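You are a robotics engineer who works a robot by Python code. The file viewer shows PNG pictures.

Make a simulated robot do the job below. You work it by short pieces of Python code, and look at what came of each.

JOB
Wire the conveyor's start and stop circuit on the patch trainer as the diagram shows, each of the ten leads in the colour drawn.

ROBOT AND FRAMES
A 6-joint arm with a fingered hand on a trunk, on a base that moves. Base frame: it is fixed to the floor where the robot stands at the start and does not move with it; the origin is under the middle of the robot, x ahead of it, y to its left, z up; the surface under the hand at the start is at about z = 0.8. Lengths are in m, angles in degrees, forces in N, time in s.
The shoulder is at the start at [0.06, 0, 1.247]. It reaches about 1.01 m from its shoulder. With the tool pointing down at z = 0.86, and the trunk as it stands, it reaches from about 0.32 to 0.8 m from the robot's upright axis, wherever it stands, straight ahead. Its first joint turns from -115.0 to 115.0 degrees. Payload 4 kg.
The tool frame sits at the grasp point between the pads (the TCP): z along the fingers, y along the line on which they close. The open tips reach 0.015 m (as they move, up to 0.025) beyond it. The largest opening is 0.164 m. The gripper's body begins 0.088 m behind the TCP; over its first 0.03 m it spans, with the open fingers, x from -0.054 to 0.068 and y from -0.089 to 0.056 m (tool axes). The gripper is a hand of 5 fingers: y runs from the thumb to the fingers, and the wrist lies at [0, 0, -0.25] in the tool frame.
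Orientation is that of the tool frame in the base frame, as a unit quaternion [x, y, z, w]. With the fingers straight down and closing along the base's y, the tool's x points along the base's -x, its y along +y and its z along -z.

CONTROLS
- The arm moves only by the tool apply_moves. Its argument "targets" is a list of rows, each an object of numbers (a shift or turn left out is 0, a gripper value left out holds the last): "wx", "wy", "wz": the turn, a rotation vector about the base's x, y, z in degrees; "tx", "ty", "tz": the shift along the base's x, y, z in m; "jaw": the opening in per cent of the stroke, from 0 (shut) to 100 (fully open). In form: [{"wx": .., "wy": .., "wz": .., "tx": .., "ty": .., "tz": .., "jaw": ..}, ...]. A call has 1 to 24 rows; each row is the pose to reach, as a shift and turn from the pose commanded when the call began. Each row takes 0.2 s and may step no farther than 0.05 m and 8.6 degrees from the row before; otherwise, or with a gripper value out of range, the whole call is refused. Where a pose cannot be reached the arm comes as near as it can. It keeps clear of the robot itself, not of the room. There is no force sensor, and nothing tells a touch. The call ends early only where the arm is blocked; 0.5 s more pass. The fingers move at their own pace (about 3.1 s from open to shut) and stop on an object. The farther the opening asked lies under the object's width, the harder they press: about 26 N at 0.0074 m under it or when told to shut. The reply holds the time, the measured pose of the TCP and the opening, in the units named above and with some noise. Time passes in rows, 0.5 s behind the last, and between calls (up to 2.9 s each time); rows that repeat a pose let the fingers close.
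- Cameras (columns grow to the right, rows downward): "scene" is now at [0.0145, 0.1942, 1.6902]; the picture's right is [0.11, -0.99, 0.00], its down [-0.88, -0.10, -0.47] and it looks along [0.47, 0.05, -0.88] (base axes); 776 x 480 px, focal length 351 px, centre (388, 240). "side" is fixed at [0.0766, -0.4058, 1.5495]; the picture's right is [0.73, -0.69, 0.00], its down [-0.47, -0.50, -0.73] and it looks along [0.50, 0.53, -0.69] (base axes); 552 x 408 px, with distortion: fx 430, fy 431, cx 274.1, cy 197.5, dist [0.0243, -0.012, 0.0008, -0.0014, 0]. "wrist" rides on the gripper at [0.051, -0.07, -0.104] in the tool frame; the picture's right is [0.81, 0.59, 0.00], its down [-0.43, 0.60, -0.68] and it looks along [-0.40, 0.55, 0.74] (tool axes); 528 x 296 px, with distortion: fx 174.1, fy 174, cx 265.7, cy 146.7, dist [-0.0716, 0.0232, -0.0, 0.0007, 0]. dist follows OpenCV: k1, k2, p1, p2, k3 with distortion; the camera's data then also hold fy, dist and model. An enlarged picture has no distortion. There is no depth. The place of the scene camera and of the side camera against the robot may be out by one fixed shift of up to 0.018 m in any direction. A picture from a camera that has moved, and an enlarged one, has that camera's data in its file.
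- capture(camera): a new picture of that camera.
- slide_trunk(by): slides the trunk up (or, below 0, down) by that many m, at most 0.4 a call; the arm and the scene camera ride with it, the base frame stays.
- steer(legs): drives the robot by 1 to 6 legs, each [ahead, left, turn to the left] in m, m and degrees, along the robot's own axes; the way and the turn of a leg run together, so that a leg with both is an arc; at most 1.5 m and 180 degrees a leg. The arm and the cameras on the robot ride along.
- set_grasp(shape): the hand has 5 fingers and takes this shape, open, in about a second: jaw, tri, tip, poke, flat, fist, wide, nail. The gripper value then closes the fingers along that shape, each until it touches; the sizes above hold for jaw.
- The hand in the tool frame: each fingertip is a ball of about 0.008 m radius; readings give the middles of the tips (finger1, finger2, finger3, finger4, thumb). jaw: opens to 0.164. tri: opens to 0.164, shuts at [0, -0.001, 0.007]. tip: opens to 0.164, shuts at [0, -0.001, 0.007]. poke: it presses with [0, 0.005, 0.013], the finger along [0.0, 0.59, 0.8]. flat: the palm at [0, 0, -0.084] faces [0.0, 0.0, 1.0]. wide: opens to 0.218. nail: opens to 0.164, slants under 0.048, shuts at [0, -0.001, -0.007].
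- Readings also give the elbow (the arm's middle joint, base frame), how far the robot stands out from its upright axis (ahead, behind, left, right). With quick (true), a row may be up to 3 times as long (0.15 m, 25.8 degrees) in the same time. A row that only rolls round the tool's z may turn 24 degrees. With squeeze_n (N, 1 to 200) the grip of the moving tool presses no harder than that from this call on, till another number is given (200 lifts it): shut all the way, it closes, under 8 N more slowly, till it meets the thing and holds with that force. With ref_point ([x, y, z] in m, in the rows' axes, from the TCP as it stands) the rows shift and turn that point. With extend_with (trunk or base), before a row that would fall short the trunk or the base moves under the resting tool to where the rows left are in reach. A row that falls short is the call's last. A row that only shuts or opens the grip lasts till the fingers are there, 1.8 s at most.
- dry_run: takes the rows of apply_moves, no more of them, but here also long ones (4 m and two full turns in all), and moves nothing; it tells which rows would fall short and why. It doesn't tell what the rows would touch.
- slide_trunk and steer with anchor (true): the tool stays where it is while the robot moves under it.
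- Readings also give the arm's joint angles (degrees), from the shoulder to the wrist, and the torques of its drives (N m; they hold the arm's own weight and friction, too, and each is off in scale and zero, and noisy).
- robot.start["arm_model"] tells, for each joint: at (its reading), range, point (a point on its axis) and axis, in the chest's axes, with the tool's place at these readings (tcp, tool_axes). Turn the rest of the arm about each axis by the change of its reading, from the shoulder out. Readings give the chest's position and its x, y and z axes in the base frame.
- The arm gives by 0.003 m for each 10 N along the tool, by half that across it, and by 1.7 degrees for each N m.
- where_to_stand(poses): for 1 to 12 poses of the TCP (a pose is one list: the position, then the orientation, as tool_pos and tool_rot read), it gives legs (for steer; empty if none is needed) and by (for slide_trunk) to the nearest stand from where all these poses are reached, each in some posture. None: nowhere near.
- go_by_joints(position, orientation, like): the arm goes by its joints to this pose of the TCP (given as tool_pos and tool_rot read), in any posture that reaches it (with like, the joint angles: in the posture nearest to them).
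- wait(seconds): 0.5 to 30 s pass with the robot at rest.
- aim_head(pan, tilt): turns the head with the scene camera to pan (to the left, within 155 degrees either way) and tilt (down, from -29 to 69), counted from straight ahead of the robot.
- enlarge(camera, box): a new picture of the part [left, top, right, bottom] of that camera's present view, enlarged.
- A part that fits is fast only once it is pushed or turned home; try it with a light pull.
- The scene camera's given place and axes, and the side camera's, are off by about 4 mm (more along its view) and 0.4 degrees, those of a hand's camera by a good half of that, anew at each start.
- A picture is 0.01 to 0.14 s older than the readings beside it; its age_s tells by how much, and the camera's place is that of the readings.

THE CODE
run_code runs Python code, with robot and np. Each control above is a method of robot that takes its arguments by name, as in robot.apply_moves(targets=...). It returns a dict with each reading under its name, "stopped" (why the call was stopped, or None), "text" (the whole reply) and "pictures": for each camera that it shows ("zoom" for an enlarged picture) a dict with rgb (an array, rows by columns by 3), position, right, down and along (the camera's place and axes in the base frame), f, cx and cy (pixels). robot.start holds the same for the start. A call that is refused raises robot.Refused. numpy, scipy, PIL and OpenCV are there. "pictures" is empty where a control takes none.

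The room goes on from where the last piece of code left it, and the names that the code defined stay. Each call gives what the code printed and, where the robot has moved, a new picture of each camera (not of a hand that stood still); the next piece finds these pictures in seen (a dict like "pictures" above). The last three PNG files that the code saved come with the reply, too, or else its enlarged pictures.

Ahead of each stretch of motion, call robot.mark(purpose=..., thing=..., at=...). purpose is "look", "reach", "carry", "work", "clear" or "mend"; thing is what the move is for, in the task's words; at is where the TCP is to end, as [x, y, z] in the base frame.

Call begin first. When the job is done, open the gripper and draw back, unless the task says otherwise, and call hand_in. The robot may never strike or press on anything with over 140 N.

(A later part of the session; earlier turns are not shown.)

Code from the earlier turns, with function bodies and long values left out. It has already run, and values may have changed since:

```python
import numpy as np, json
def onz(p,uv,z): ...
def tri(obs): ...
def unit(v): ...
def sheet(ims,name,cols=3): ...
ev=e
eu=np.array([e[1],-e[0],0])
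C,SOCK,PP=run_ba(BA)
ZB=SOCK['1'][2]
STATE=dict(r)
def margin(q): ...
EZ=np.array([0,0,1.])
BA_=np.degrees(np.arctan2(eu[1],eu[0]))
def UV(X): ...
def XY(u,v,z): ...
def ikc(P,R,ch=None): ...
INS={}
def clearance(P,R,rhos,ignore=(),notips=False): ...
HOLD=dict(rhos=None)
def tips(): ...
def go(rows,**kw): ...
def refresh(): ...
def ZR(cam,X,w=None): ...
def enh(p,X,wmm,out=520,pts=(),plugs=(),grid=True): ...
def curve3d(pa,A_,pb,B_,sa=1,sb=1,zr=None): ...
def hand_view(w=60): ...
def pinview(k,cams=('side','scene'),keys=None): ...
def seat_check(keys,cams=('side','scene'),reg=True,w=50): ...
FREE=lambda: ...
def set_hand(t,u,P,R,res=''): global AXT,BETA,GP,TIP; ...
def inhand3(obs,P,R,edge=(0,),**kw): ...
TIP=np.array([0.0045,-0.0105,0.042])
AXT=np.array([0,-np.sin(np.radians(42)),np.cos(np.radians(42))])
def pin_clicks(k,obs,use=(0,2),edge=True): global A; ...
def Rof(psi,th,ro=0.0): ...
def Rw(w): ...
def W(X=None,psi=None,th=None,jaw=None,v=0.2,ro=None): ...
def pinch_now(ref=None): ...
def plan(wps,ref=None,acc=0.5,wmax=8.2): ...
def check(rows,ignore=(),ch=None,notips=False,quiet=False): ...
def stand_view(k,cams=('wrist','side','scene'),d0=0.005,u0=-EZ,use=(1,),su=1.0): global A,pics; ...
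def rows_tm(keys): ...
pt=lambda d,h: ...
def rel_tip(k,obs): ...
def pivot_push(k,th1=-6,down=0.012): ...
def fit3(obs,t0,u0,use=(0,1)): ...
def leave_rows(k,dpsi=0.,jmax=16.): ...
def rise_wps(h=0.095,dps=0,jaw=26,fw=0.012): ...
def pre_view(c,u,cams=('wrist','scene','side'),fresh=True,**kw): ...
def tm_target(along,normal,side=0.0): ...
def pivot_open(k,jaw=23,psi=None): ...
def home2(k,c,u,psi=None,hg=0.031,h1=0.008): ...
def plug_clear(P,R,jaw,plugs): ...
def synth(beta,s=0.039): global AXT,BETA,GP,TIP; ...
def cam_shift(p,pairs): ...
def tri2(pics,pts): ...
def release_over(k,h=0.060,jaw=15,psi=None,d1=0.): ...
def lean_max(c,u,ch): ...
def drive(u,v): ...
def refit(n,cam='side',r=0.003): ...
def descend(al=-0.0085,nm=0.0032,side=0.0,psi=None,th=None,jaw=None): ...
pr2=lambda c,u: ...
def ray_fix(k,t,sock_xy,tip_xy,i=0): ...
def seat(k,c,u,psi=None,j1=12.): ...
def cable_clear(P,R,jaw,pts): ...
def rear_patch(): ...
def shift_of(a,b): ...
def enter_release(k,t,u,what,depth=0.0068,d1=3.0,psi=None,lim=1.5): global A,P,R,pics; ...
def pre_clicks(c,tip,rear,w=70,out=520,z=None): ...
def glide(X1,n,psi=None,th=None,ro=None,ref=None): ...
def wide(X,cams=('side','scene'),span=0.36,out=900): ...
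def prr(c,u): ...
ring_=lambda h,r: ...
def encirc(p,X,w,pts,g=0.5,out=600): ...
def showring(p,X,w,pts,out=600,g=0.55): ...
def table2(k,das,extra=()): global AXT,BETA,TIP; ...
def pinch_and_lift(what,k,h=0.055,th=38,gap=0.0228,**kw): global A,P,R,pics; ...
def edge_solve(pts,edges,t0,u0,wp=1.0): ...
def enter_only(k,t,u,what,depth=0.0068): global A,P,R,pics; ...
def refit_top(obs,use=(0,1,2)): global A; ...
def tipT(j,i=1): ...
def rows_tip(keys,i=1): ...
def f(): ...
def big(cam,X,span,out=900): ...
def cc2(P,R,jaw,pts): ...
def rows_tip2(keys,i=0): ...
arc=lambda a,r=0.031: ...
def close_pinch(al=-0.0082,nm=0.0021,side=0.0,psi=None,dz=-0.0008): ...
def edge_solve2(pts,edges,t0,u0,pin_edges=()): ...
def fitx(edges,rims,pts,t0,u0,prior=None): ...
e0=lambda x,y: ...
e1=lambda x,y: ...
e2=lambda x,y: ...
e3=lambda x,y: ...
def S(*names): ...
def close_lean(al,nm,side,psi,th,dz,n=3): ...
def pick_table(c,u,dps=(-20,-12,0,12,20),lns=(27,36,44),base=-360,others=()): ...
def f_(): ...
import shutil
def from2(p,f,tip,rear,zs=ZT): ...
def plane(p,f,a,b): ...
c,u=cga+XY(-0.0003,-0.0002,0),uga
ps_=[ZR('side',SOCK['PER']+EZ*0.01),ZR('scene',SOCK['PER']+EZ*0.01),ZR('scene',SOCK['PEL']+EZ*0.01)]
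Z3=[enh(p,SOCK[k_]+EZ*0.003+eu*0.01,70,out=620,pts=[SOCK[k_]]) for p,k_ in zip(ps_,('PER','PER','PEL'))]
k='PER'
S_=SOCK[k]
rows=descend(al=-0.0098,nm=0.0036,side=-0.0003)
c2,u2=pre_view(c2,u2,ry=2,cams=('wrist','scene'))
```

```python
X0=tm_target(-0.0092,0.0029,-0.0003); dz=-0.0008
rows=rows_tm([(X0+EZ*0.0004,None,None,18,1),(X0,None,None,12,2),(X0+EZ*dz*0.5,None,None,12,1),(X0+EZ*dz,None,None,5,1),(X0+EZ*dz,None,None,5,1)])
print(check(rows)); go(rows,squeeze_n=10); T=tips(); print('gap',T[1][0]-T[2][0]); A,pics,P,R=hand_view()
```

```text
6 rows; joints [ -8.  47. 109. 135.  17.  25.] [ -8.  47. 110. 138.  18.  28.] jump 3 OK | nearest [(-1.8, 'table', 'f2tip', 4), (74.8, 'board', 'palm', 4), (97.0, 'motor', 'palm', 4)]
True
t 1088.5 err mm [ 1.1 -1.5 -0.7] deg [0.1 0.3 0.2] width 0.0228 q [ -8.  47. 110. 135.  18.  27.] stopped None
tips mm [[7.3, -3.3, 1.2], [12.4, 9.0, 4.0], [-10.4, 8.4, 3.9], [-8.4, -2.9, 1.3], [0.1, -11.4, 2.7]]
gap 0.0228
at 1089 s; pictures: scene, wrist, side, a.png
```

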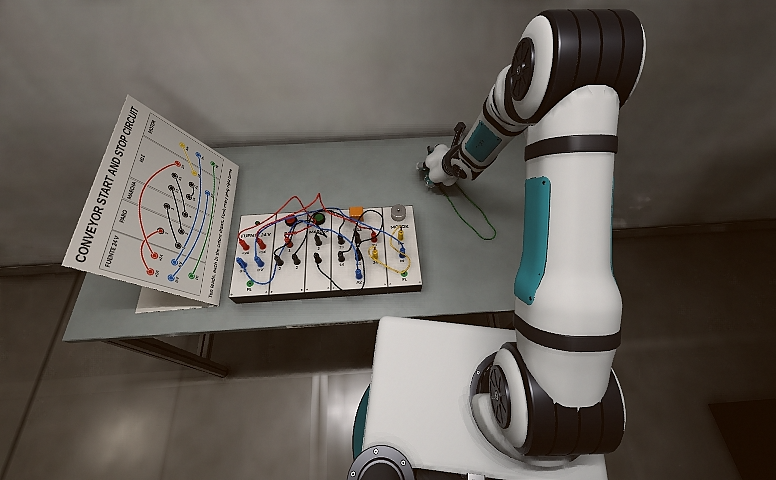

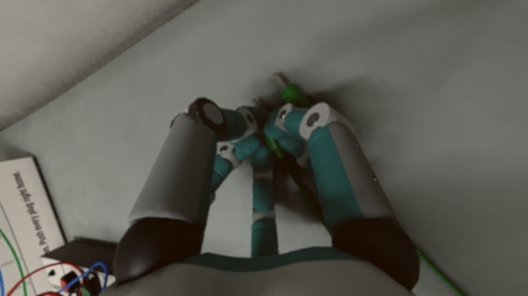

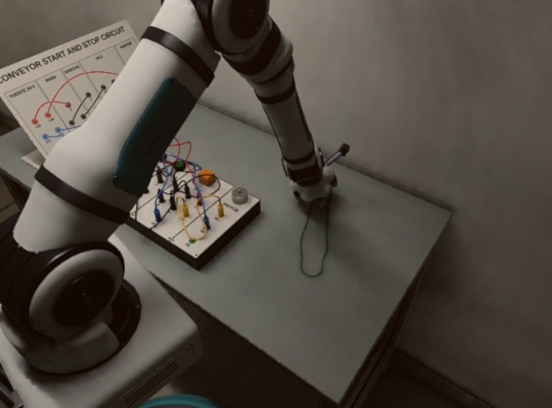

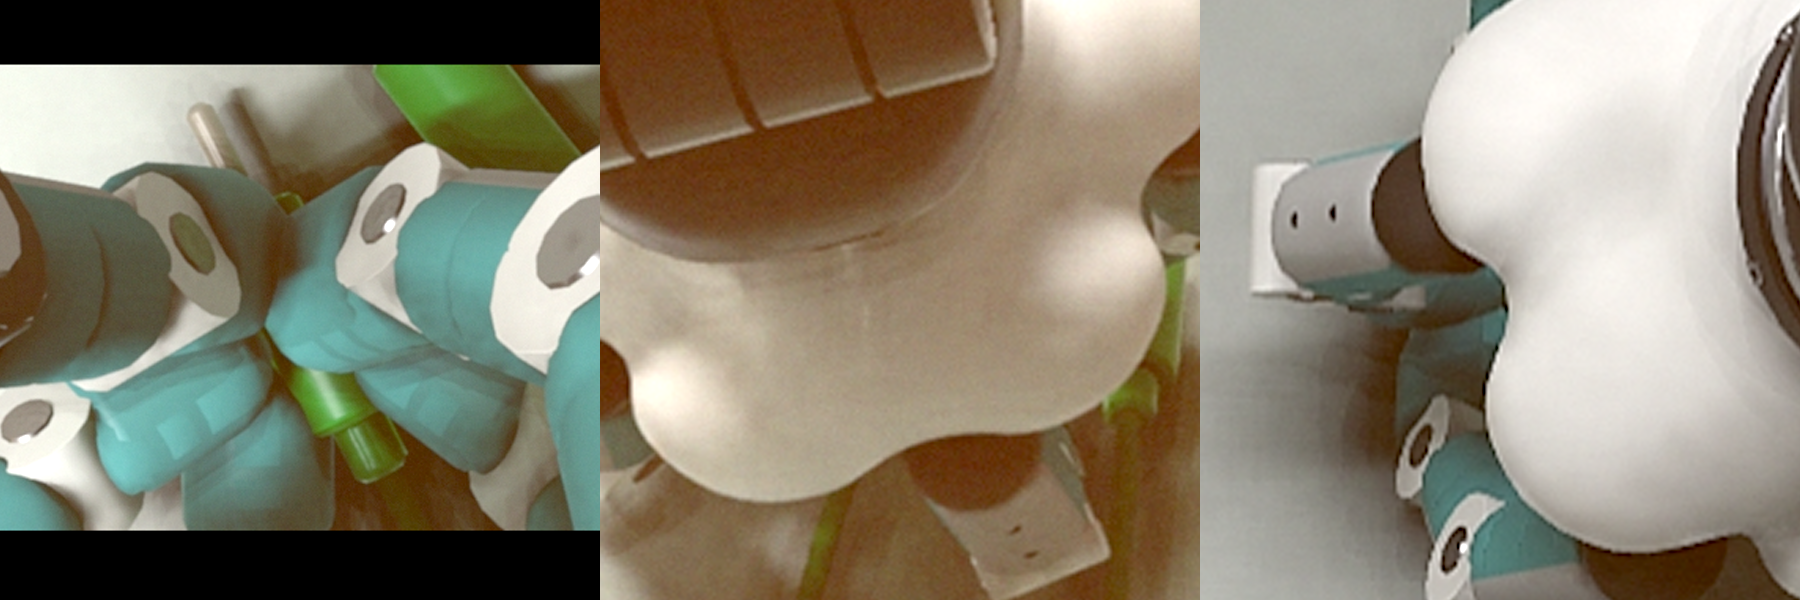

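```python
t,u=inhand3([(0,(199,107),0),(0,(381,472),0.053)],P,R,edge=(),beta=(52,3),sp=(0.040,0.002),ax=(0,0.1)); RE=TIP-AXT*0.053
HOLD['rhos']=np.array(STATE['fingertips']); r0=pinch_now(RE); print(np.round(UV(r0)-[0,0,ZB],3))
psP=BA_+180-62-360; Rf=Rof(psP,-47.5,0.3); tf=S_+EZ*0.011-eu*0.004-ev*0.004; rf=tf+Rf@(RE-TIP)
wps=[W(r0+EZ*0.03-eu*0.003,v=0.08),W(XY(0.62,0.0,ZB+0.065),psi=-315,th=26,v=0.18),W(XY(0.48,0.015,ZB+0.10),psi=-275,th=2,v=0.18),W(XY(0.395,0.055,ZB+0.095),psi=-243,th=-32,v=0.15),W(rf,psi=psP,th=-47.5,ro=0.3,v=0.08)]
rows=plan(wps,ref=RE,wmax=7); ok=check(rows)
for w in rows[::2]+rows[-1:]:
    R_=Rw(w); q=ikc(w['P'],R_); r_=w['P']+R_@RE; print(np.round((UV(w['P']+R_@TIP)-[0,0,ZB])*1e3),round(w['psi']),round(w['th']),np.round(q).astype(int),round(margin(q)),clearance(w['P'],R_,HOLD['rhos'])[0])
```

```text
tip [  1.4 -21.4  29.3] axis [ 0.017 -0.78   0.626] beta 51.2 pinch from tip 39.3 off axis 0.9 thumb behind tip 24.5 [ 0.    0.01  0.   -0.02  0.04 -0.19  0.03 -0.07 -0.05]
[ 0.692 -0.023 -0.036]
23 rows; joints [-66.  14. 111. -52.  14.  27.] [ -8.  45. 136. 135.  56. 164.] jump 31 OK | nearest [(14.0, 'table', 'f2tip', 0), (22.8, 'board', 'f5', 22), (25.3, 'plug 24', 'f1', 22)]
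[741.  -9. -23.] -333 38 [ -8  45   0 111 135  17  27] 29 (np.float64(14.0), 'table', 'f2tip')
[728.  -3.  12.] -330 36 [ -8  39   0 114 119  15  42] 33 (np.float64(50.2), 'table', 'f2tip')
[681.  22.  46.] -319 29 [ -9  31   0 117  63  17  89] 30 (np.float64(77.6), 'board', 'f3')
[631.  37.  60.] -308 22 [-10  26   0 119  38  24 104] 28 (np.float64(74.3), 'board', 'f3tip')
[579.  46.  68.] -296 15 [-12  21   0 122  24  30 107] 25 (np.float64(65.8), 'motor', 'f3tip')
[529.  52.  71.] -284 8 [-15  17   0 125  13  34 109] 22 (np.float64(67.9), 'motor', 'f5tip')
[485.  56.  67.] -273 0 [-21  15   0 129   1  36 113] 18 (np.float64(61.2), 'plug M+', 'f5tip')
[448.  61.  60.] -263 -9 [-29  14   0 132 -13  39 122] 15 (np.float64(54.6), 'plug M-', 'f5tip')
[418.  65.  53.] -254 -19 [-39  14   0 134 -26  42 134] 13 (np.float64(42.5), 'plug M-', 'f5tip')
[396.  70.  47.] -245 -29 [-49  17   0 136 -38  47 145] 11 (np.float64(42.1), 'plug M-', 'f5tip')
[382.  79.  31.] -237 -39 [-59  23   0 136 -47  52 156] 11 (np.float64(37.0), 'plug M-', 'f2tip')
[376.  87.  11.] -232 -48 [-66  32   0 134 -52  56 164] 8 (np.float64(22.8), 'board', 'f5')
[376.  87.  11.] -232 -48 [-66  32   0 134 -52  56 164] 8 (np.float64(22.8), 'board', 'f5')
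at 1089 s; pictures: none, as the robot has not moved
```

```python
wps[1]['v']=0.12
rows=plan(wps,ref=RE,wmax=7); ok=check(rows)
if ok:
    robot.mark(purpose='carry',thing='green lead, first plug, to the motor PE socket',at=[float(x) for x in rows[-1]['P']])
    go(rows[:4]); T=tips()
    if T[1][0]-T[2][0]>0.0195:
        go(rows[4:]); tips(); A,pics,P,R,t,u=pinview(k,keys=FREE(),cams=('side','scene')); wide(XY(0.52,0.03,ZB),span=0.6)
```

```text
24 rows; joints [-66.  14. 111. -52.  14.  27.] [ -8.  45. 136. 135.  56. 164.] jump 23 OK | nearest [(13.9, 'table', 'f2tip', 0), (22.8, 'board', 'f5', 23), (25.3, 'plug 24', 'f1', 23)]
t 1090.3 err mm [ 1.5 -1.6  0.1] deg [-0.1 -0.1 -0.1] width 0.0176 q [ -8.  36. 115. 102.  14.  57.] stopped None
tips mm [[8.1, -2.0, 2.4], [11.7, 9.8, 5.0], [-11.9, 8.5, 5.2], [-7.7, -2.8, 1.6], [0.6, -12.8, 4.4]]
t 1094.8 err mm [ 1.9 -2.7 -1.5] deg [ 0.1 -0.1 -0. ] width 0.0102 q [-66.  31. 134. -52.  56. 164.] stopped None
tips mm [[7.3, -2.4, 4.3], [12.2, 9.4, 7.4], [-11.8, 9.4, 6.2], [-8.1, -2.7, 4.6], [-0.2, -12.6, 6.1]]
wrist PER(-1.5,-1.4|8.2,34)
 -> [ 1.19 -0.85 -0.2  -0.09 -0.11 -0.05] rms 0.13
true-cmd [ 1.4 -0.3  1. ] tip-socket [-1.68 -5.11 12.04] axis [-0.0288  0.0528 -0.9982]
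at 1096 s; pictures: scene, wrist, side, a.png, w.png
```

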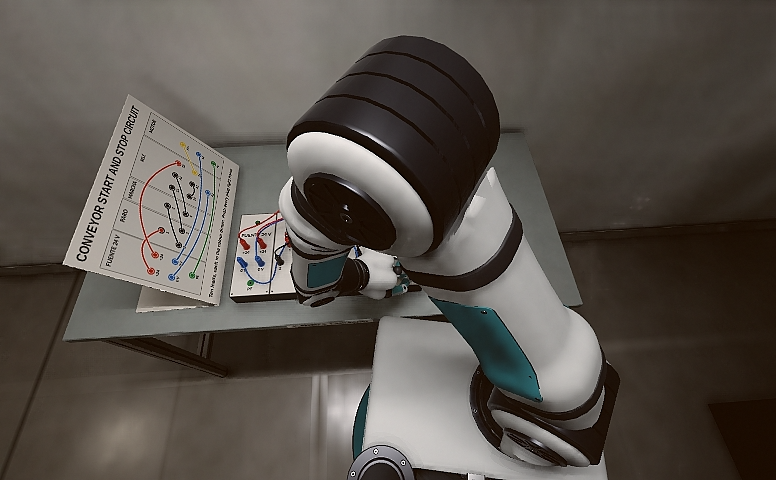

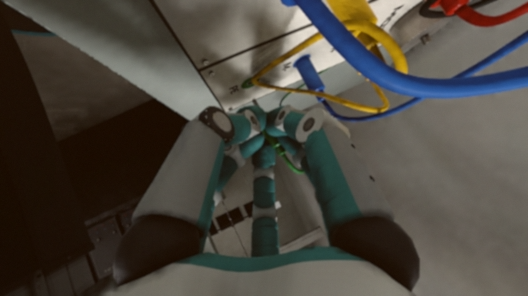

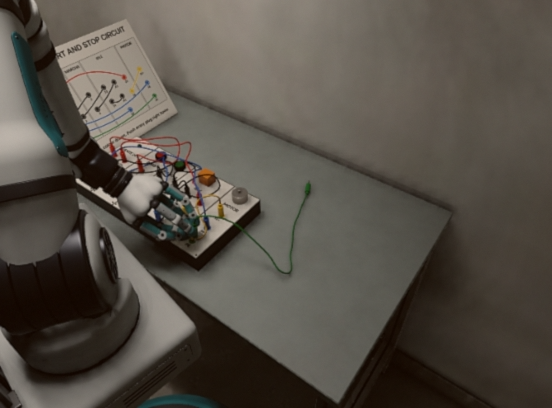

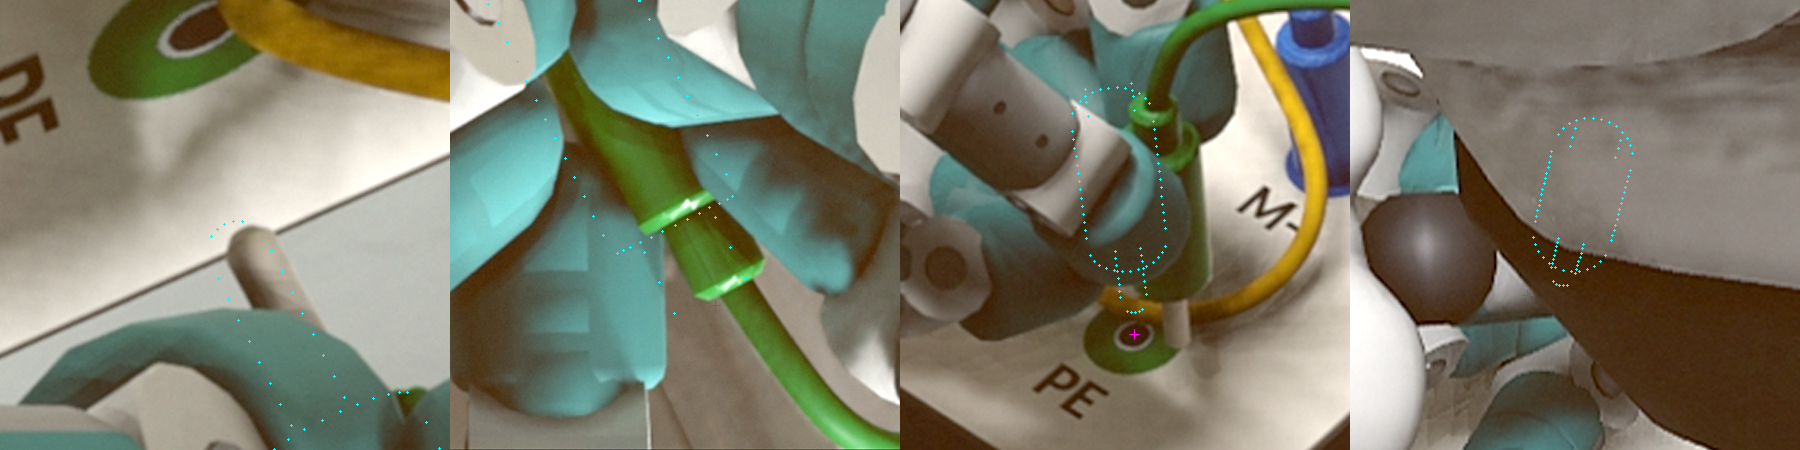

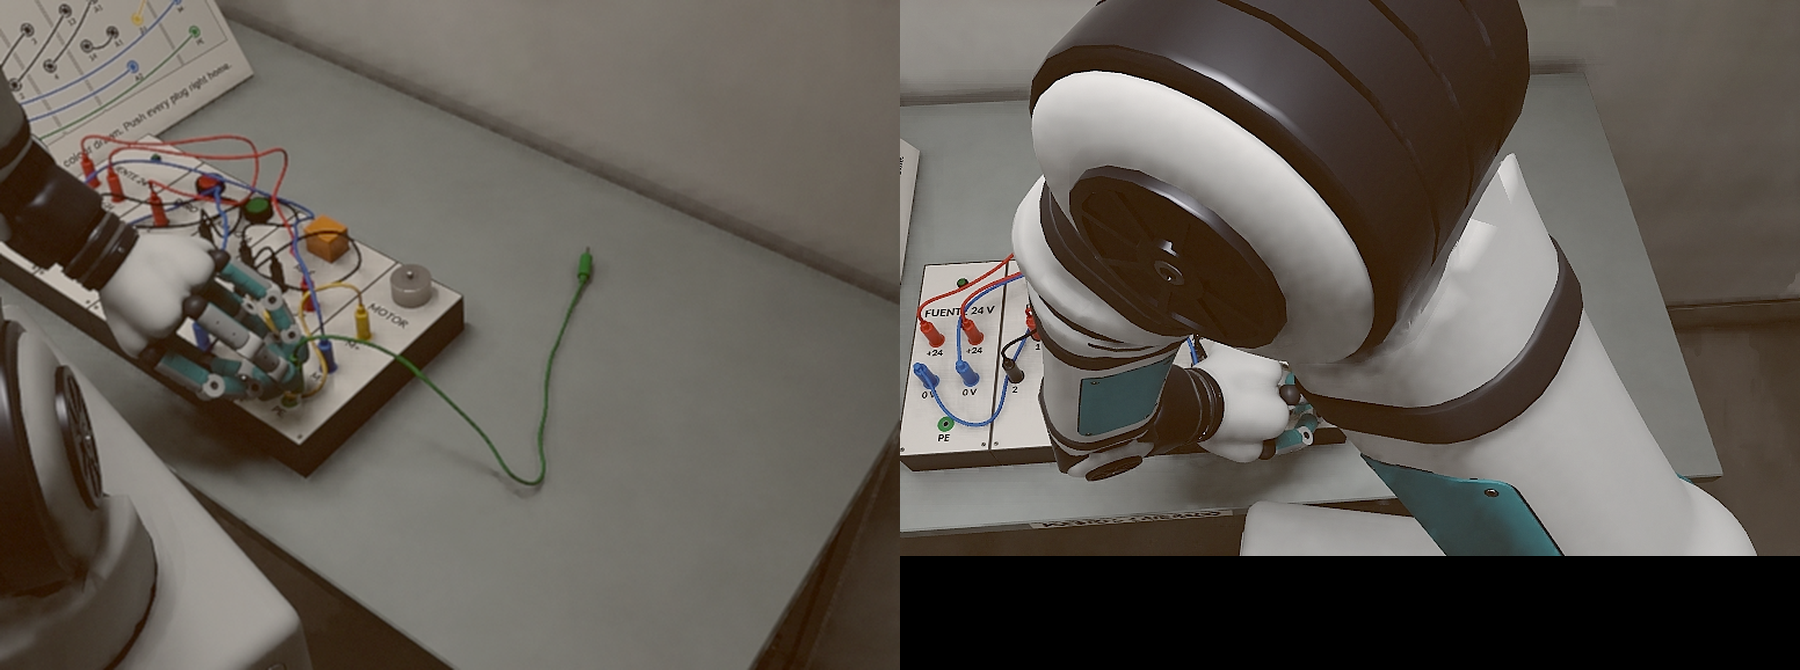

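```python
t,u=pin_clicks(k,[(0,(247,233),0),(1,(281,283),0.053),(2,(280,345),0),(2,(251,108),0.053)],use=(0,1,2)); print(np.round(UV(t-S_)*1e3,2),np.round(UV(u),3))
HOLD['rhos']=np.array(STATE['fingertips']); RE=TIP-AXT*0.053
yl=[onz(ps_[1],Z3[1][1](xy),ZB+0.0018) for xy in ((10,285),(130,342),(220,380),(270,380),(320,363),(370,325),(410,270))]; print(np.round([UV(y-S_)*1e3 for y in yl],1).tolist())
```

```text
tip [ -1.6 -17.5  37.1] axis [-0.021 -0.763  0.646] beta 49.7 pinch from tip 40.2 off axis 5.7 thumb behind tip 23.9 [-0.95  0.32 -1.11 -0.6   0.53 -1.05  0.34 -0.83  0.14  0.19 -0.03  0.01 -0.03]
tip-socket [  1.17 -13.62   9.65] [-0.042  0.009 -0.999]
tip [ -0.4 -18.2  36. ] axis [ 0.008 -0.781  0.625] beta 51.4 pinch from tip 39.8 off axis 5.6 thumb behind tip 23.0 ([19, 23, 48], 0.082)
tip-socket [  1.28 -11.89   9.91] axis [-0.037  0.049 -0.998]
[ -0.88 -11.93   9.91] [-0.027  0.055 -0.998]
[[16.0, 33.5, 1.8], [8.0, 20.5, 1.8], [2.7, 10.8, 1.8], [2.3, 5.2, 1.8], [4.0, -0.6, 1.8], [8.2, -6.7, 1.8], [14.6, -11.9, 1.8]]
at 1096 s; pictures: a.png
```

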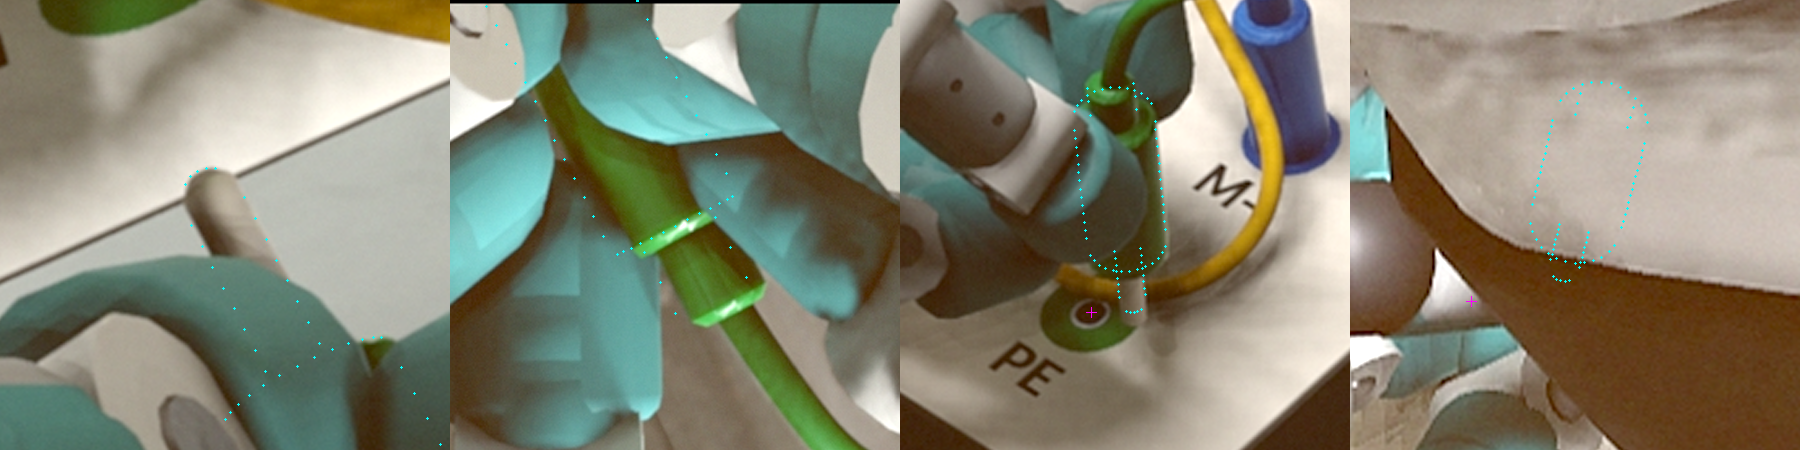

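```python
A=[enh(pics[0],(S_+t)/2,36,out=700,pts=[S_]),A[1],enh(pics[2],S_+EZ*0.008,45,out=700,pts=[S_])]; sheet([A[0][0],A[2][0]],'a.png',2)
```

```text
at 1096 s; pictures: a.png
```

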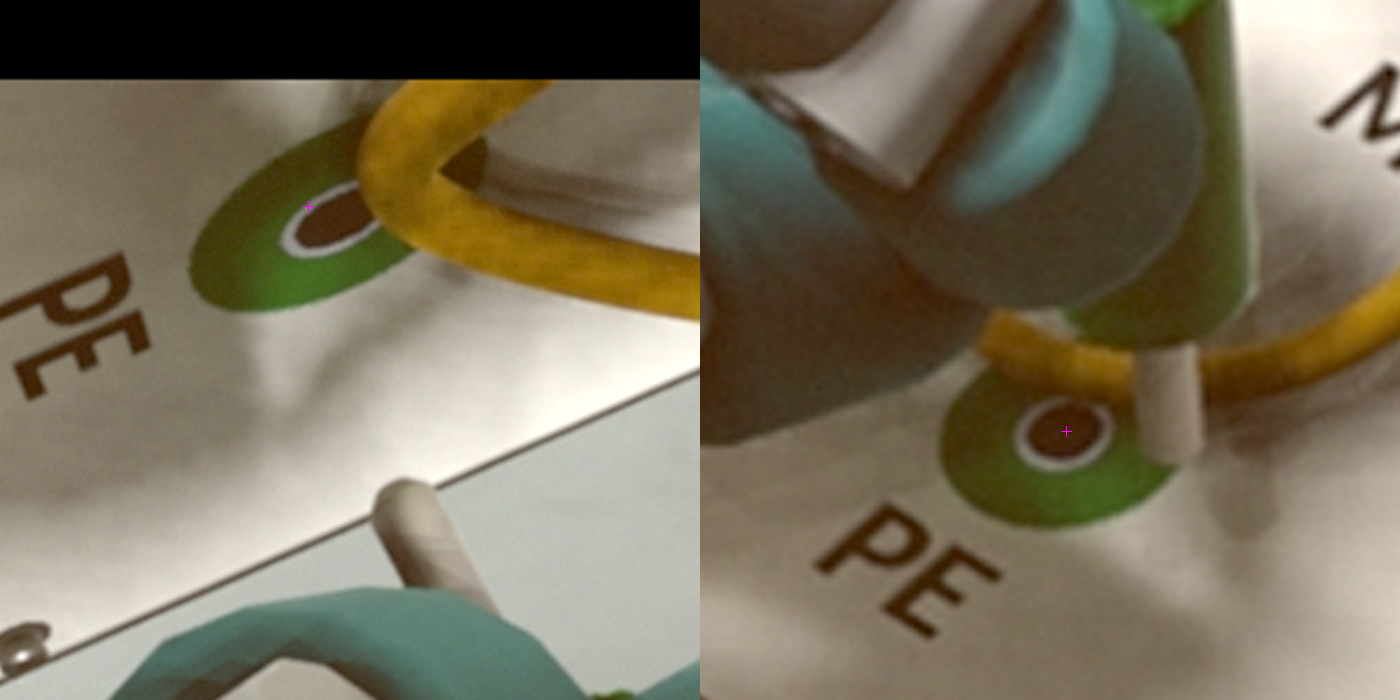

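```python
t2=rel_tip(k,[(0,(337,220),(402,490)),(2,(364,434),(472,452))]); print(np.round(UV(t2-S_)*1e3,2))
off=t2-pinch_now(TIP); print('off',np.round(UV(off)*1e3,2))
pts_=[XY(-0.001,-0.008,0.0016),XY(0.004,-0.001,0.0012),XY(0.0115,0.006,0.0012),XY(0.003,0.002,0.003),XY(0,0,0.0035)]
wps=[W(S_+p-off,v=0.03) for p in pts_]
rows=plan(wps,ref=TIP); check(rows)
for w in rows: print(np.round(UV(w['P']+Rw(w)@TIP+off-S_)*1e3,1),clearance(w['P'],Rw(w),HOLD['rhos'])[:2])
```

```text
tip-socket [  0.74 -12.93   8.79] [-0.28 -0.01  0.15 -0.21]
[ -1.6  -12.85   8.79]
off [ 0.72 -1.66 -0.04]
7 rows; joints [-67.  33. 130. -52.  55. 163.] [-66.  34. 133. -51.  56. 164.] jump 2 OK | nearest [(14.0, 'plug 24', 'f1', 4), (15.9, 'board', 'f5', 3), (19.2, 'plug M-', 'f2tip', 4)]
[ -1.3 -10.1   3.6] [(np.float64(19.0), 'board', 'f5tip'), (np.float64(24.2), 'plug 24', 'f1')]
[ 0.3 -5.5  1.4] [(np.float64(16.6), 'board', 'f5'), (np.float64(21.1), 'plug 24', 'f1')]
[ 4.  -0.9  1.2] [(np.float64(16.0), 'board', 'f5'), (np.float64(17.7), 'plug 24', 'f1')]
[8.2 3.2 1.2] [(np.float64(14.8), 'plug 24', 'f1'), (np.float64(15.9), 'board', 'f5')]
[10.1  5.4  1.5] [(np.float64(14.0), 'plug 24', 'f1'), (np.float64(16.2), 'board', 'f5')]
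[4.9 3.  2.6] [(np.float64(17.4), 'board', 'f5'), (np.float64(18.3), 'plug 24', 'f1')]
[0.  0.  3.5] [(np.float64(18.7), 'board', 'f5'), (np.float64(22.4), 'plug 24', 'f1')]
at 1096 s; pictures: none, as the robot has not moved
```

```python
pts_=[XY(-0.001,-0.008,0.0022),XY(0.004,-0.001,0.0016),XY(0.0135,0.0075,0.0016),XY(0.004,0.002,0.003),XY(0,0,0.0035)]
rows=plan([W(S_+p-off,v=0.025) for p in pts_],ref=TIP)
if check(rows):
    robot.mark(purpose='work',thing='nudge the yellow lead off the motor PE socket with the green pin',at=[float(x) for x in rows[-1]['P']]); go(rows); tips()
    A,pics,P,R,t,u=pinview(k,keys=FREE(),cams=('side',))
```

```text
10 rows; joints [-67.  33. 129. -52.  55. 162.] [-66.  35. 133. -51.  56. 164.] jump 2 OK | nearest [(13.0, 'plug 24', 'f1', 6), (16.3, 'board', 'f5', 3), (18.3, 'plug M-', 'f2tip', 5)]
t 1098.2 err mm [ 1.8 -0.2 -1.3] deg [-0.2 -0.2 -0. ] width 0.0075 q [-67.  33. 132. -51.  56. 163.] stopped None
tips mm [[10.9, -3.9, 5.9], [9.9, 10.0, 7.4], [-9.7, 11.8, 8.7], [-9.2, -3.5, 6.0], [0.0, -13.1, 8.1]]
wrist PER(-0.3,-4.2|8.2,31)
 -> [ 0.59 -1.47 -0.33 -0.16 -0.06 -0.03] rms 0.14
true-cmd [ 1.1 -0.2  0.6] tip-socket [0.13 1.29 4.15] axis [-0.0393  0.0529 -0.9978]
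at 1098 s; pictures: scene, wrist, side, a.png
```

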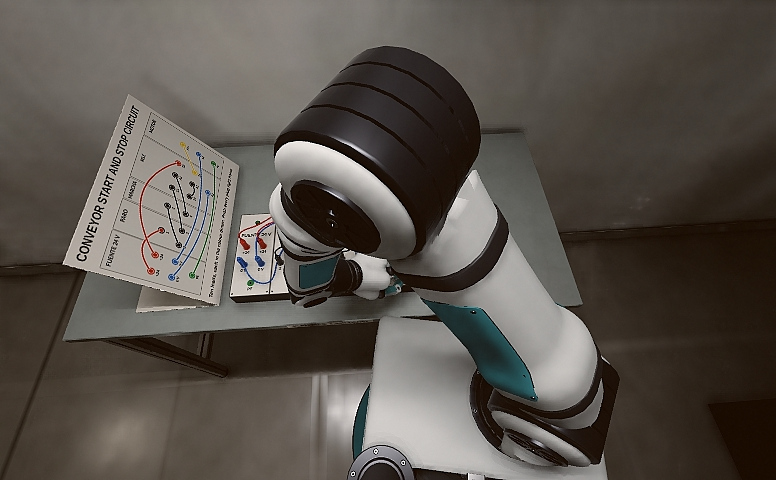

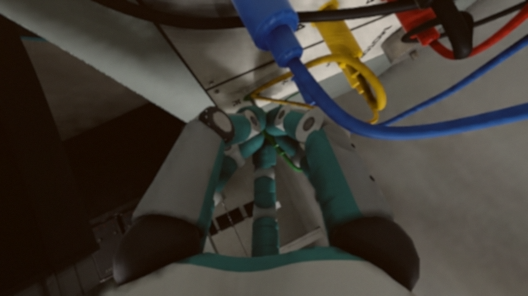

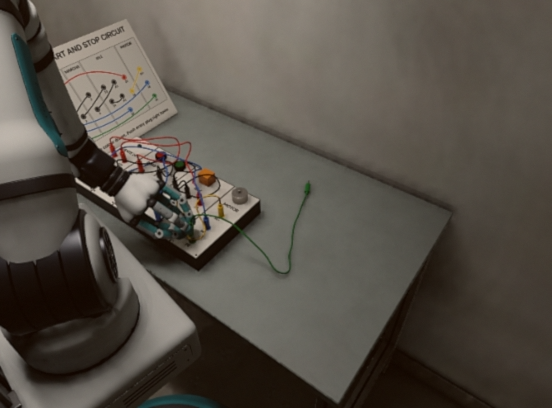

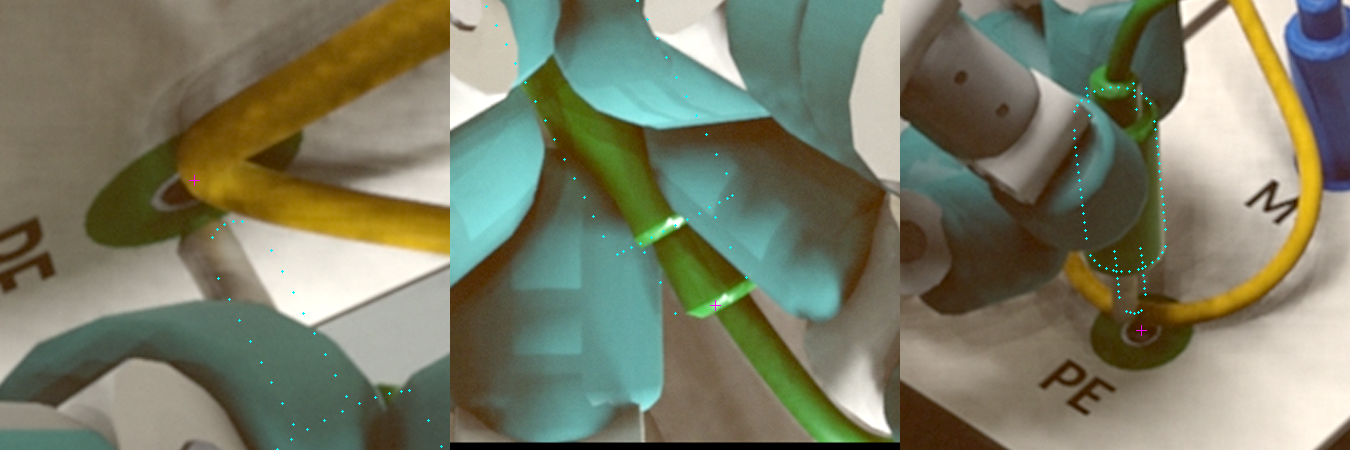

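```python
t2=rel_tip(k,[(0,(187,192),(201,232)),(2,(241,331),(226,313))]); print(np.round(UV(t2-S_)*1e3,2))
pk_=list(pics); Ak=list(A)
pw=ZR('wrist',XY(0.42,0.125,ZB+0.03),240); Bw=enh(pw,XY(0.42,0.125,ZB+0.03),150,out=900); ps2=ZR('side',XY(0.42,0.11,ZB+0.03)); Bs=enh(ps2,XY(0.42,0.11,ZB+0.03),130,out=900); sheet([Bw[0],Bs[0]],'a.png',2)
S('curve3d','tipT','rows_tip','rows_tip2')
```

```text
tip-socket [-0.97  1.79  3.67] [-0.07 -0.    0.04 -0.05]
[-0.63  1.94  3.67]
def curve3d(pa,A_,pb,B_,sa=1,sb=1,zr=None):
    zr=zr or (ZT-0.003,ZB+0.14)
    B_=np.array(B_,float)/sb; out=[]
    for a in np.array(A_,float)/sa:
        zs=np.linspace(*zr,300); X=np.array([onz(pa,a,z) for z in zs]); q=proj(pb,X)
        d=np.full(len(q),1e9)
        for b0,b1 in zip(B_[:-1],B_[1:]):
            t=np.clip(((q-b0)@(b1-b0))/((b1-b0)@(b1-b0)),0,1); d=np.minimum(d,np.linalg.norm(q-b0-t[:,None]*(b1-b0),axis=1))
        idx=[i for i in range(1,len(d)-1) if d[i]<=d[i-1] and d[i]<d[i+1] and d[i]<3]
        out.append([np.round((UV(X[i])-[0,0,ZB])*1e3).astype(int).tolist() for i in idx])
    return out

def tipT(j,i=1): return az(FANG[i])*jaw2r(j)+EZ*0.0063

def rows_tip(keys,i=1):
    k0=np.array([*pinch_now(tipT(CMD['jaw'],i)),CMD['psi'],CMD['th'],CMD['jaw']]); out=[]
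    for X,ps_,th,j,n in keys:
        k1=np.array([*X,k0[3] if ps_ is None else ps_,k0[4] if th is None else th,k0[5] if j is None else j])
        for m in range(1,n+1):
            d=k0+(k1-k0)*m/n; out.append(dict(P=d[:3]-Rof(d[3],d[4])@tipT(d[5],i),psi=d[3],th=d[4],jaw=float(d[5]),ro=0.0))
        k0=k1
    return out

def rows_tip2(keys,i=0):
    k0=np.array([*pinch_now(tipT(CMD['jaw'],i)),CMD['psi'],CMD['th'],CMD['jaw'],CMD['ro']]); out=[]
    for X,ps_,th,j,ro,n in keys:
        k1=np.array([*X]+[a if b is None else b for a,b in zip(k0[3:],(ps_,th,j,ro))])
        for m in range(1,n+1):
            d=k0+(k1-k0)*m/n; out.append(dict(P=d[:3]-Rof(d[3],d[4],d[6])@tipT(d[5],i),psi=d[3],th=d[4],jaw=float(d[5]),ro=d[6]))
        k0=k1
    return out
at 1098 s; pictures: a.png
```

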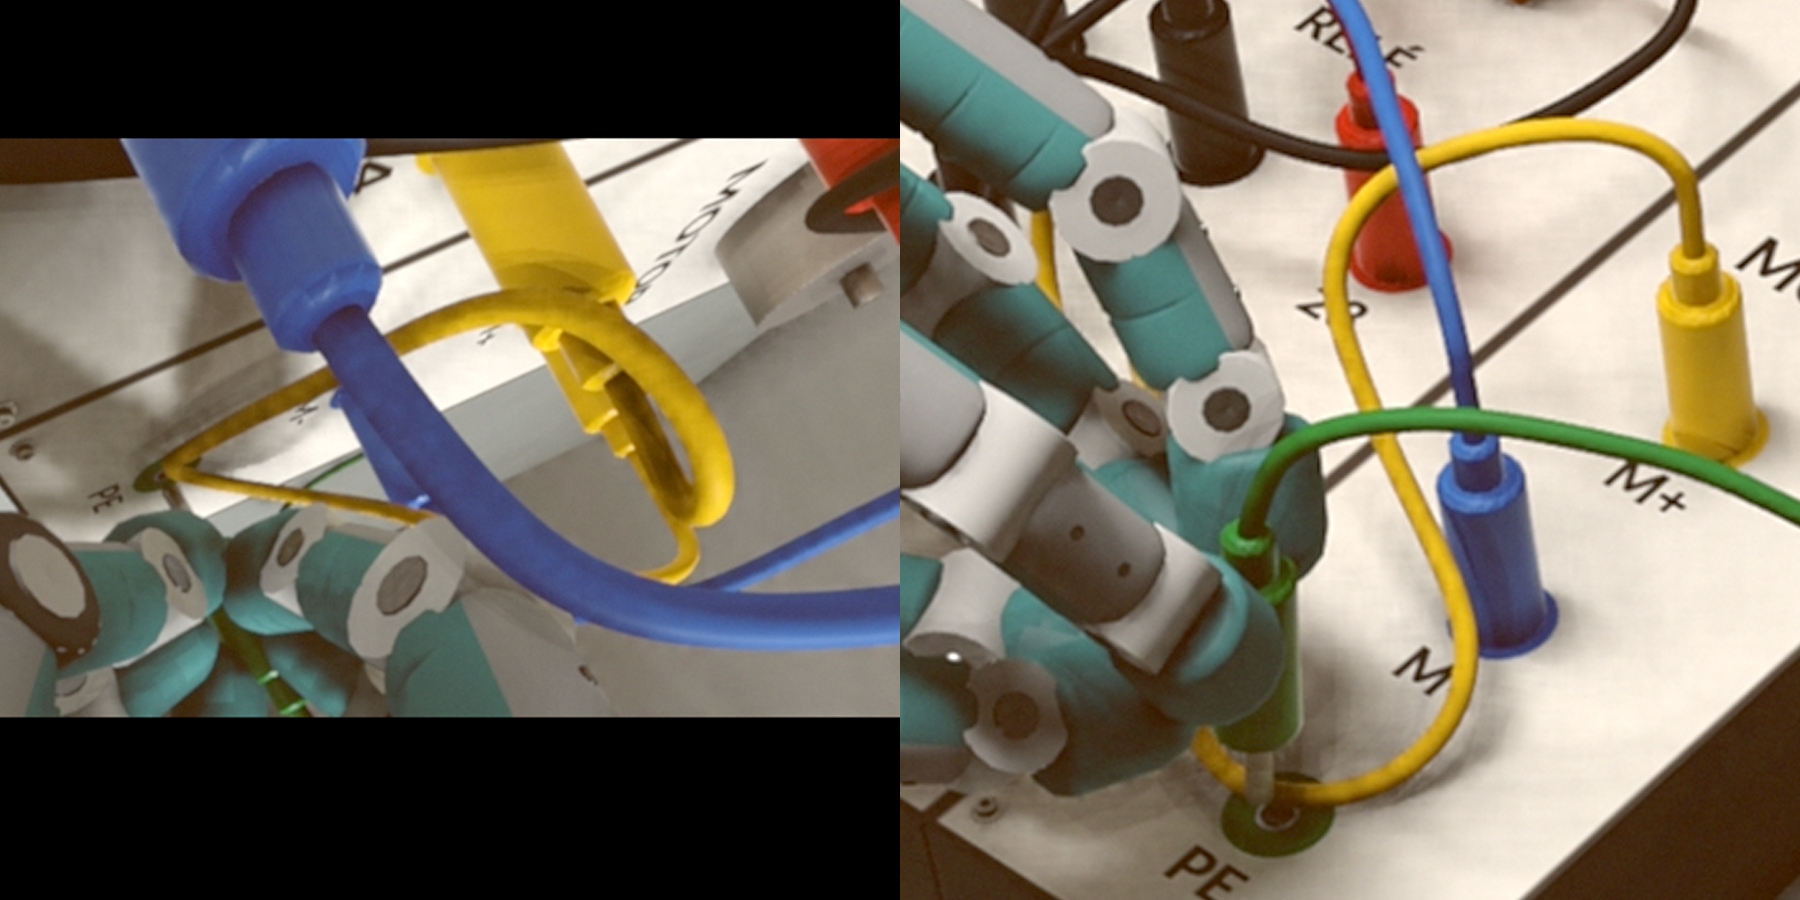

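```python
A=Ak; pics=pk_
tp,res=tri([(pics[1],A[1][1]((272,299))),(pics[2],A[2][1]((214,79)))]); print(np.round(UV(tp-S_)*1e3,1),np.round(np.array(res)*1e3,2),np.linalg.norm(tp-t2))
u=unit(t2-tp); set_hand(t2,u,P,R); print(np.round(UV(u),3)); HOLD['rhos']=np.array(STATE['fingertips']); RE=TIP-AXT*0.053
for th_ in (-47.5,-49,-50):
    R_=Rof(psP,th_,0.3); print(th_,clearance(S_-EZ*0.0072-R_@TIP,R_,HOLD['rhos'],ignore=('table',))[:3])
right=curve3d(ps2,[Bs[1](x) for x in ((380,795),(450,790),(520,760),(560,700),(565,630),(535,545),(490,455),(450,350),(437,270),(470,195),(540,150),(650,128),(750,145),(788,200))],pw,[Bw[1](x) for x in ((150,468),(170,472),(250,490),(330,503),(420,517),(540,552),(640,578),(680,572),(692,550),(680,520),(650,470),(620,440))])
print(right)
left=curve3d(ps2,[Bs[1](x) for x in ((340,780),(305,740),(245,385),(150,290),(140,220))],pw,[Bw[1](x) for x in ((165,470),(230,420),(320,380),(410,335),(500,305),(570,305),(640,345),(700,420),(720,480),(700,515))]); print(left)
```

```text
[ 2.7 -1.9 56.8] [0.06 0.06] 0.0533655897234639
tip [ -1.  -19.3  35.5] axis [-0.015 -0.798  0.603] beta 52.9 pinch from tip 40.7 off axis 3.7 thumb behind tip 21.5 
[-0.062  0.072 -0.995]
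-47.5 [(np.float64(6.9), 'board', 'f5tip'), (np.float64(15.0), 'plug 24', 'f1'), (np.float64(20.2), 'plug A2', 'f1')]
-49 [(np.float64(6.4), 'board', 'f5'), (np.float64(15.3), 'plug 24', 'f1'), (np.float64(17.7), 'plug A2', 'f1')]
-50 [(np.float64(5.7), 'board', 'f5'), (np.float64(15.6), 'plug 24', 'f1'), (np.float64(16.0), 'plug A2', 'f1')]
[[[382, 92, 2]], [[388, 84, 2]], [[396, 78, 5]], [[405, 77, 11]], [[411, 81, 18]], [[416, 90, 26]], [[420, 102, 34]], [[425, 113, 44]], [[431, 119, 53]], [[447, 128, 50], [439, 119, 61]], [[454, 119, 59], [450, 115, 64]], [[463, 106, 63]], [[472, 95, 59], [468, 90, 65]], [[475, 92, 48], [465, 81, 61]]]
[[[381, 99, 2]], [[381, 106, 5]], [[417, 151, 21]], [[417, 167, 32]], [[420, 170, 43]]]
at 1098 s; pictures: none, as the robot has not moved
```

```python
off=t2-pinch_now(TIP); u_new=unit(Rof(psP,-49,0.3)@AXT); sh=np.array([u_new[0],u_new[1],0])*0.04*0.7
a_=rear_patch()
wps=[W(S_+XY(-0.0015,0,0.0022)-off,th=-49,v=0.012),W(S_+XY(-0.0009,0,0.0008)-off,v=0.007),W(S_+XY(0,0,0.0)-off,v=0.006),W(S_-EZ*0.003-off,v=0.015),W(S_-EZ*0.0072-off+sh,v=0.015)]
rows=plan(wps,ref=TIP)
for w in rows: print(np.round(UV(w['P']+Rw(w)@TIP+off-S_)*1e3,1))
if check(rows):
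    robot.mark(purpose='work',thing='green plug into the motor PE socket',at=[float(x) for x in rows[-1]['P']]); go(rows); refresh()
    print('shift',shift_of(a_,rear_patch())); tips(); A,pics,P,R,t,u=pinview(k,keys=FREE(),cams=('side',))
```

```text
[-1.4  0.1  2.5]
[-1.1 -0.   1.1]
[-0.2 -0.   0.3]
[-0.  -0.  -1.9]
[-0.3  0.4 -4.7]
[-1.4  1.4 -7.2]
6 rows; joints [-68.  35. 130. -52.  56. 165.] [-67.  36. 131. -52.  57. 166.] jump 2 OK | nearest [(5.8, 'board', 'f5', 5), (15.6, 'plug A2', 'f1', 5), (17.3, 'plug 24', 'f1', 4)]
t 1100.0 err mm [ 0.8 -0.6  1.2] deg [-0.3 -0.2  0.2] width 0.0075 q [-68.  36. 131. -52.  57. 166.] stopped None
shift (array([0.1, 0.5]), 0.9665132761001587)
tips mm [[10.9, -3.9, 5.9], [9.9, 10.0, 7.4], [-9.7, 11.8, 8.7], [-9.2, -3.5, 6.0], [0.0, -13.1, 8.1]]
wrist 
 -> [0. 0. 0. 0. 0. 0.] rms None
true-cmd [ 0.8 -0.3  3.7] tip-socket [-1.77  0.85 -4.01] axis [-0.0532  0.0344 -0.998 ]
at 1100 s; pictures: scene, wrist, side, a.png
```

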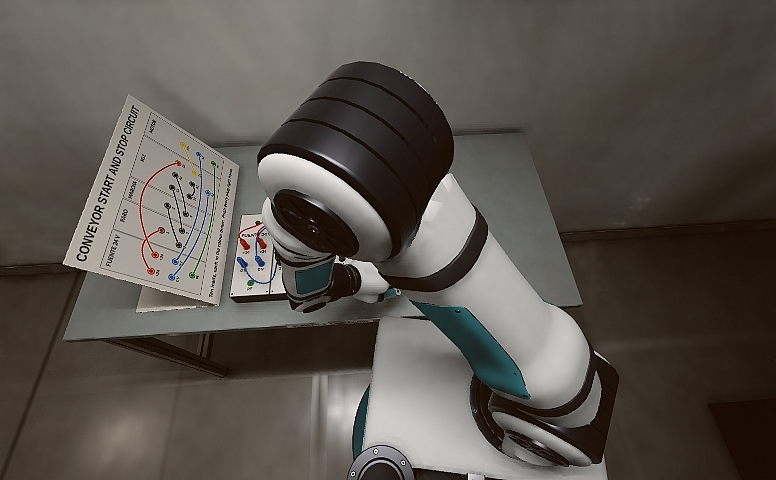

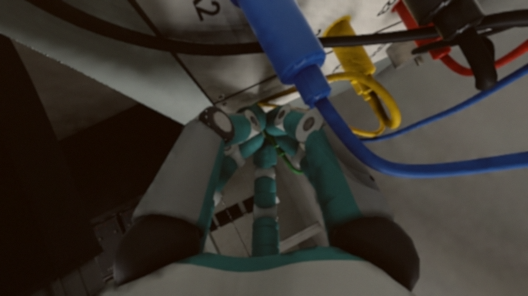

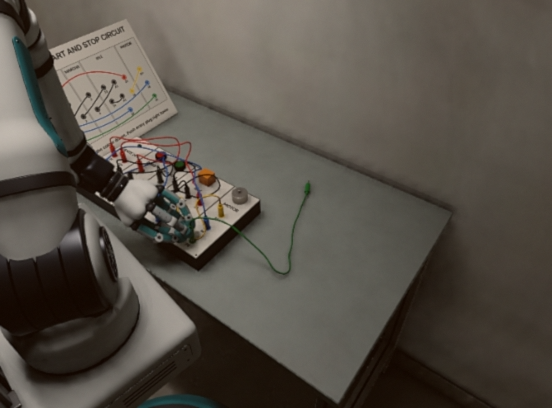

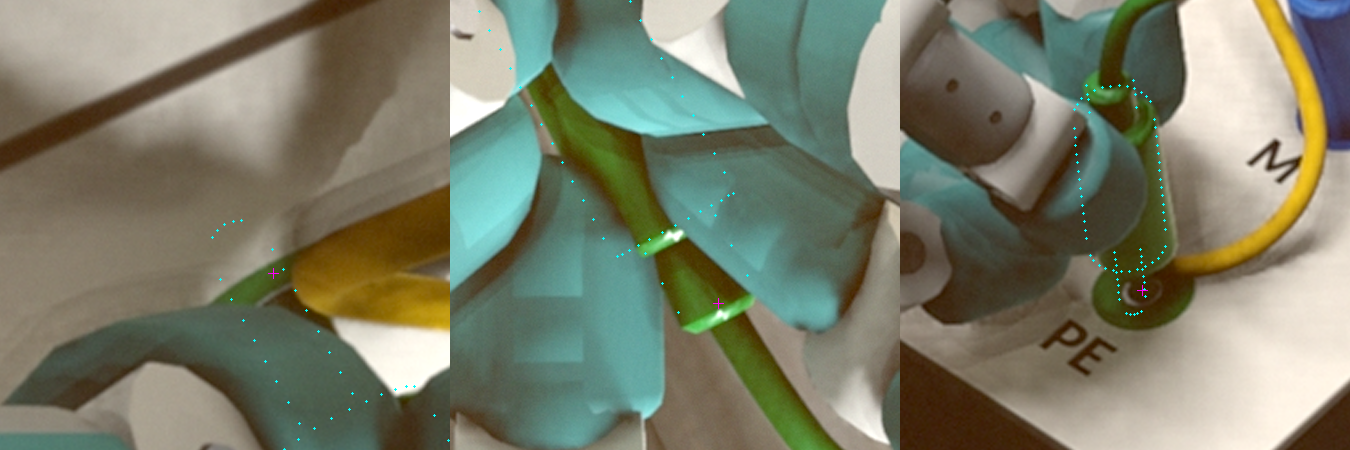

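```python
rows=pivot_open(k,psi=BA_+180-68-360); check(rows); go(rows); HOLD['rhos']=None; tips()
c,u=stand_view(k,use=(0,1),su=0.15,d0=0.006); wide(XY(0.41,0.11,ZB),span=0.22)
```

```text
15 rows; joints [-65.  15. 133. -51.  23.  88.] [-34.  32. 142.   0.  51. 162.] jump 19 OK | nearest [(7.8, 'board', 'f5tip', 0), (14.0, 'plug M-', 'f2', 13), (18.6, 'plug 24', 'f1', 0)]
t 1103.3 err mm [ 0.2 -1.4  1.1] deg [-0.3  0.2  0.1] width 0.0374 q [-34.  14. 142.  -0.  24.  92.] stopped None
tips mm [[24.5, -8.4, 5.6], [15.5, 22.2, 6.9], [-15.8, 22.1, 6.8], [-25.7, -7.7, 6.2], [0.5, -26.7, 6.7]]
depth 7.6 axis [-0.045  0.048 -0.998] [44, 51] 0.137
at 1103 s; pictures: scene, wrist, side, a.png, w.png
```

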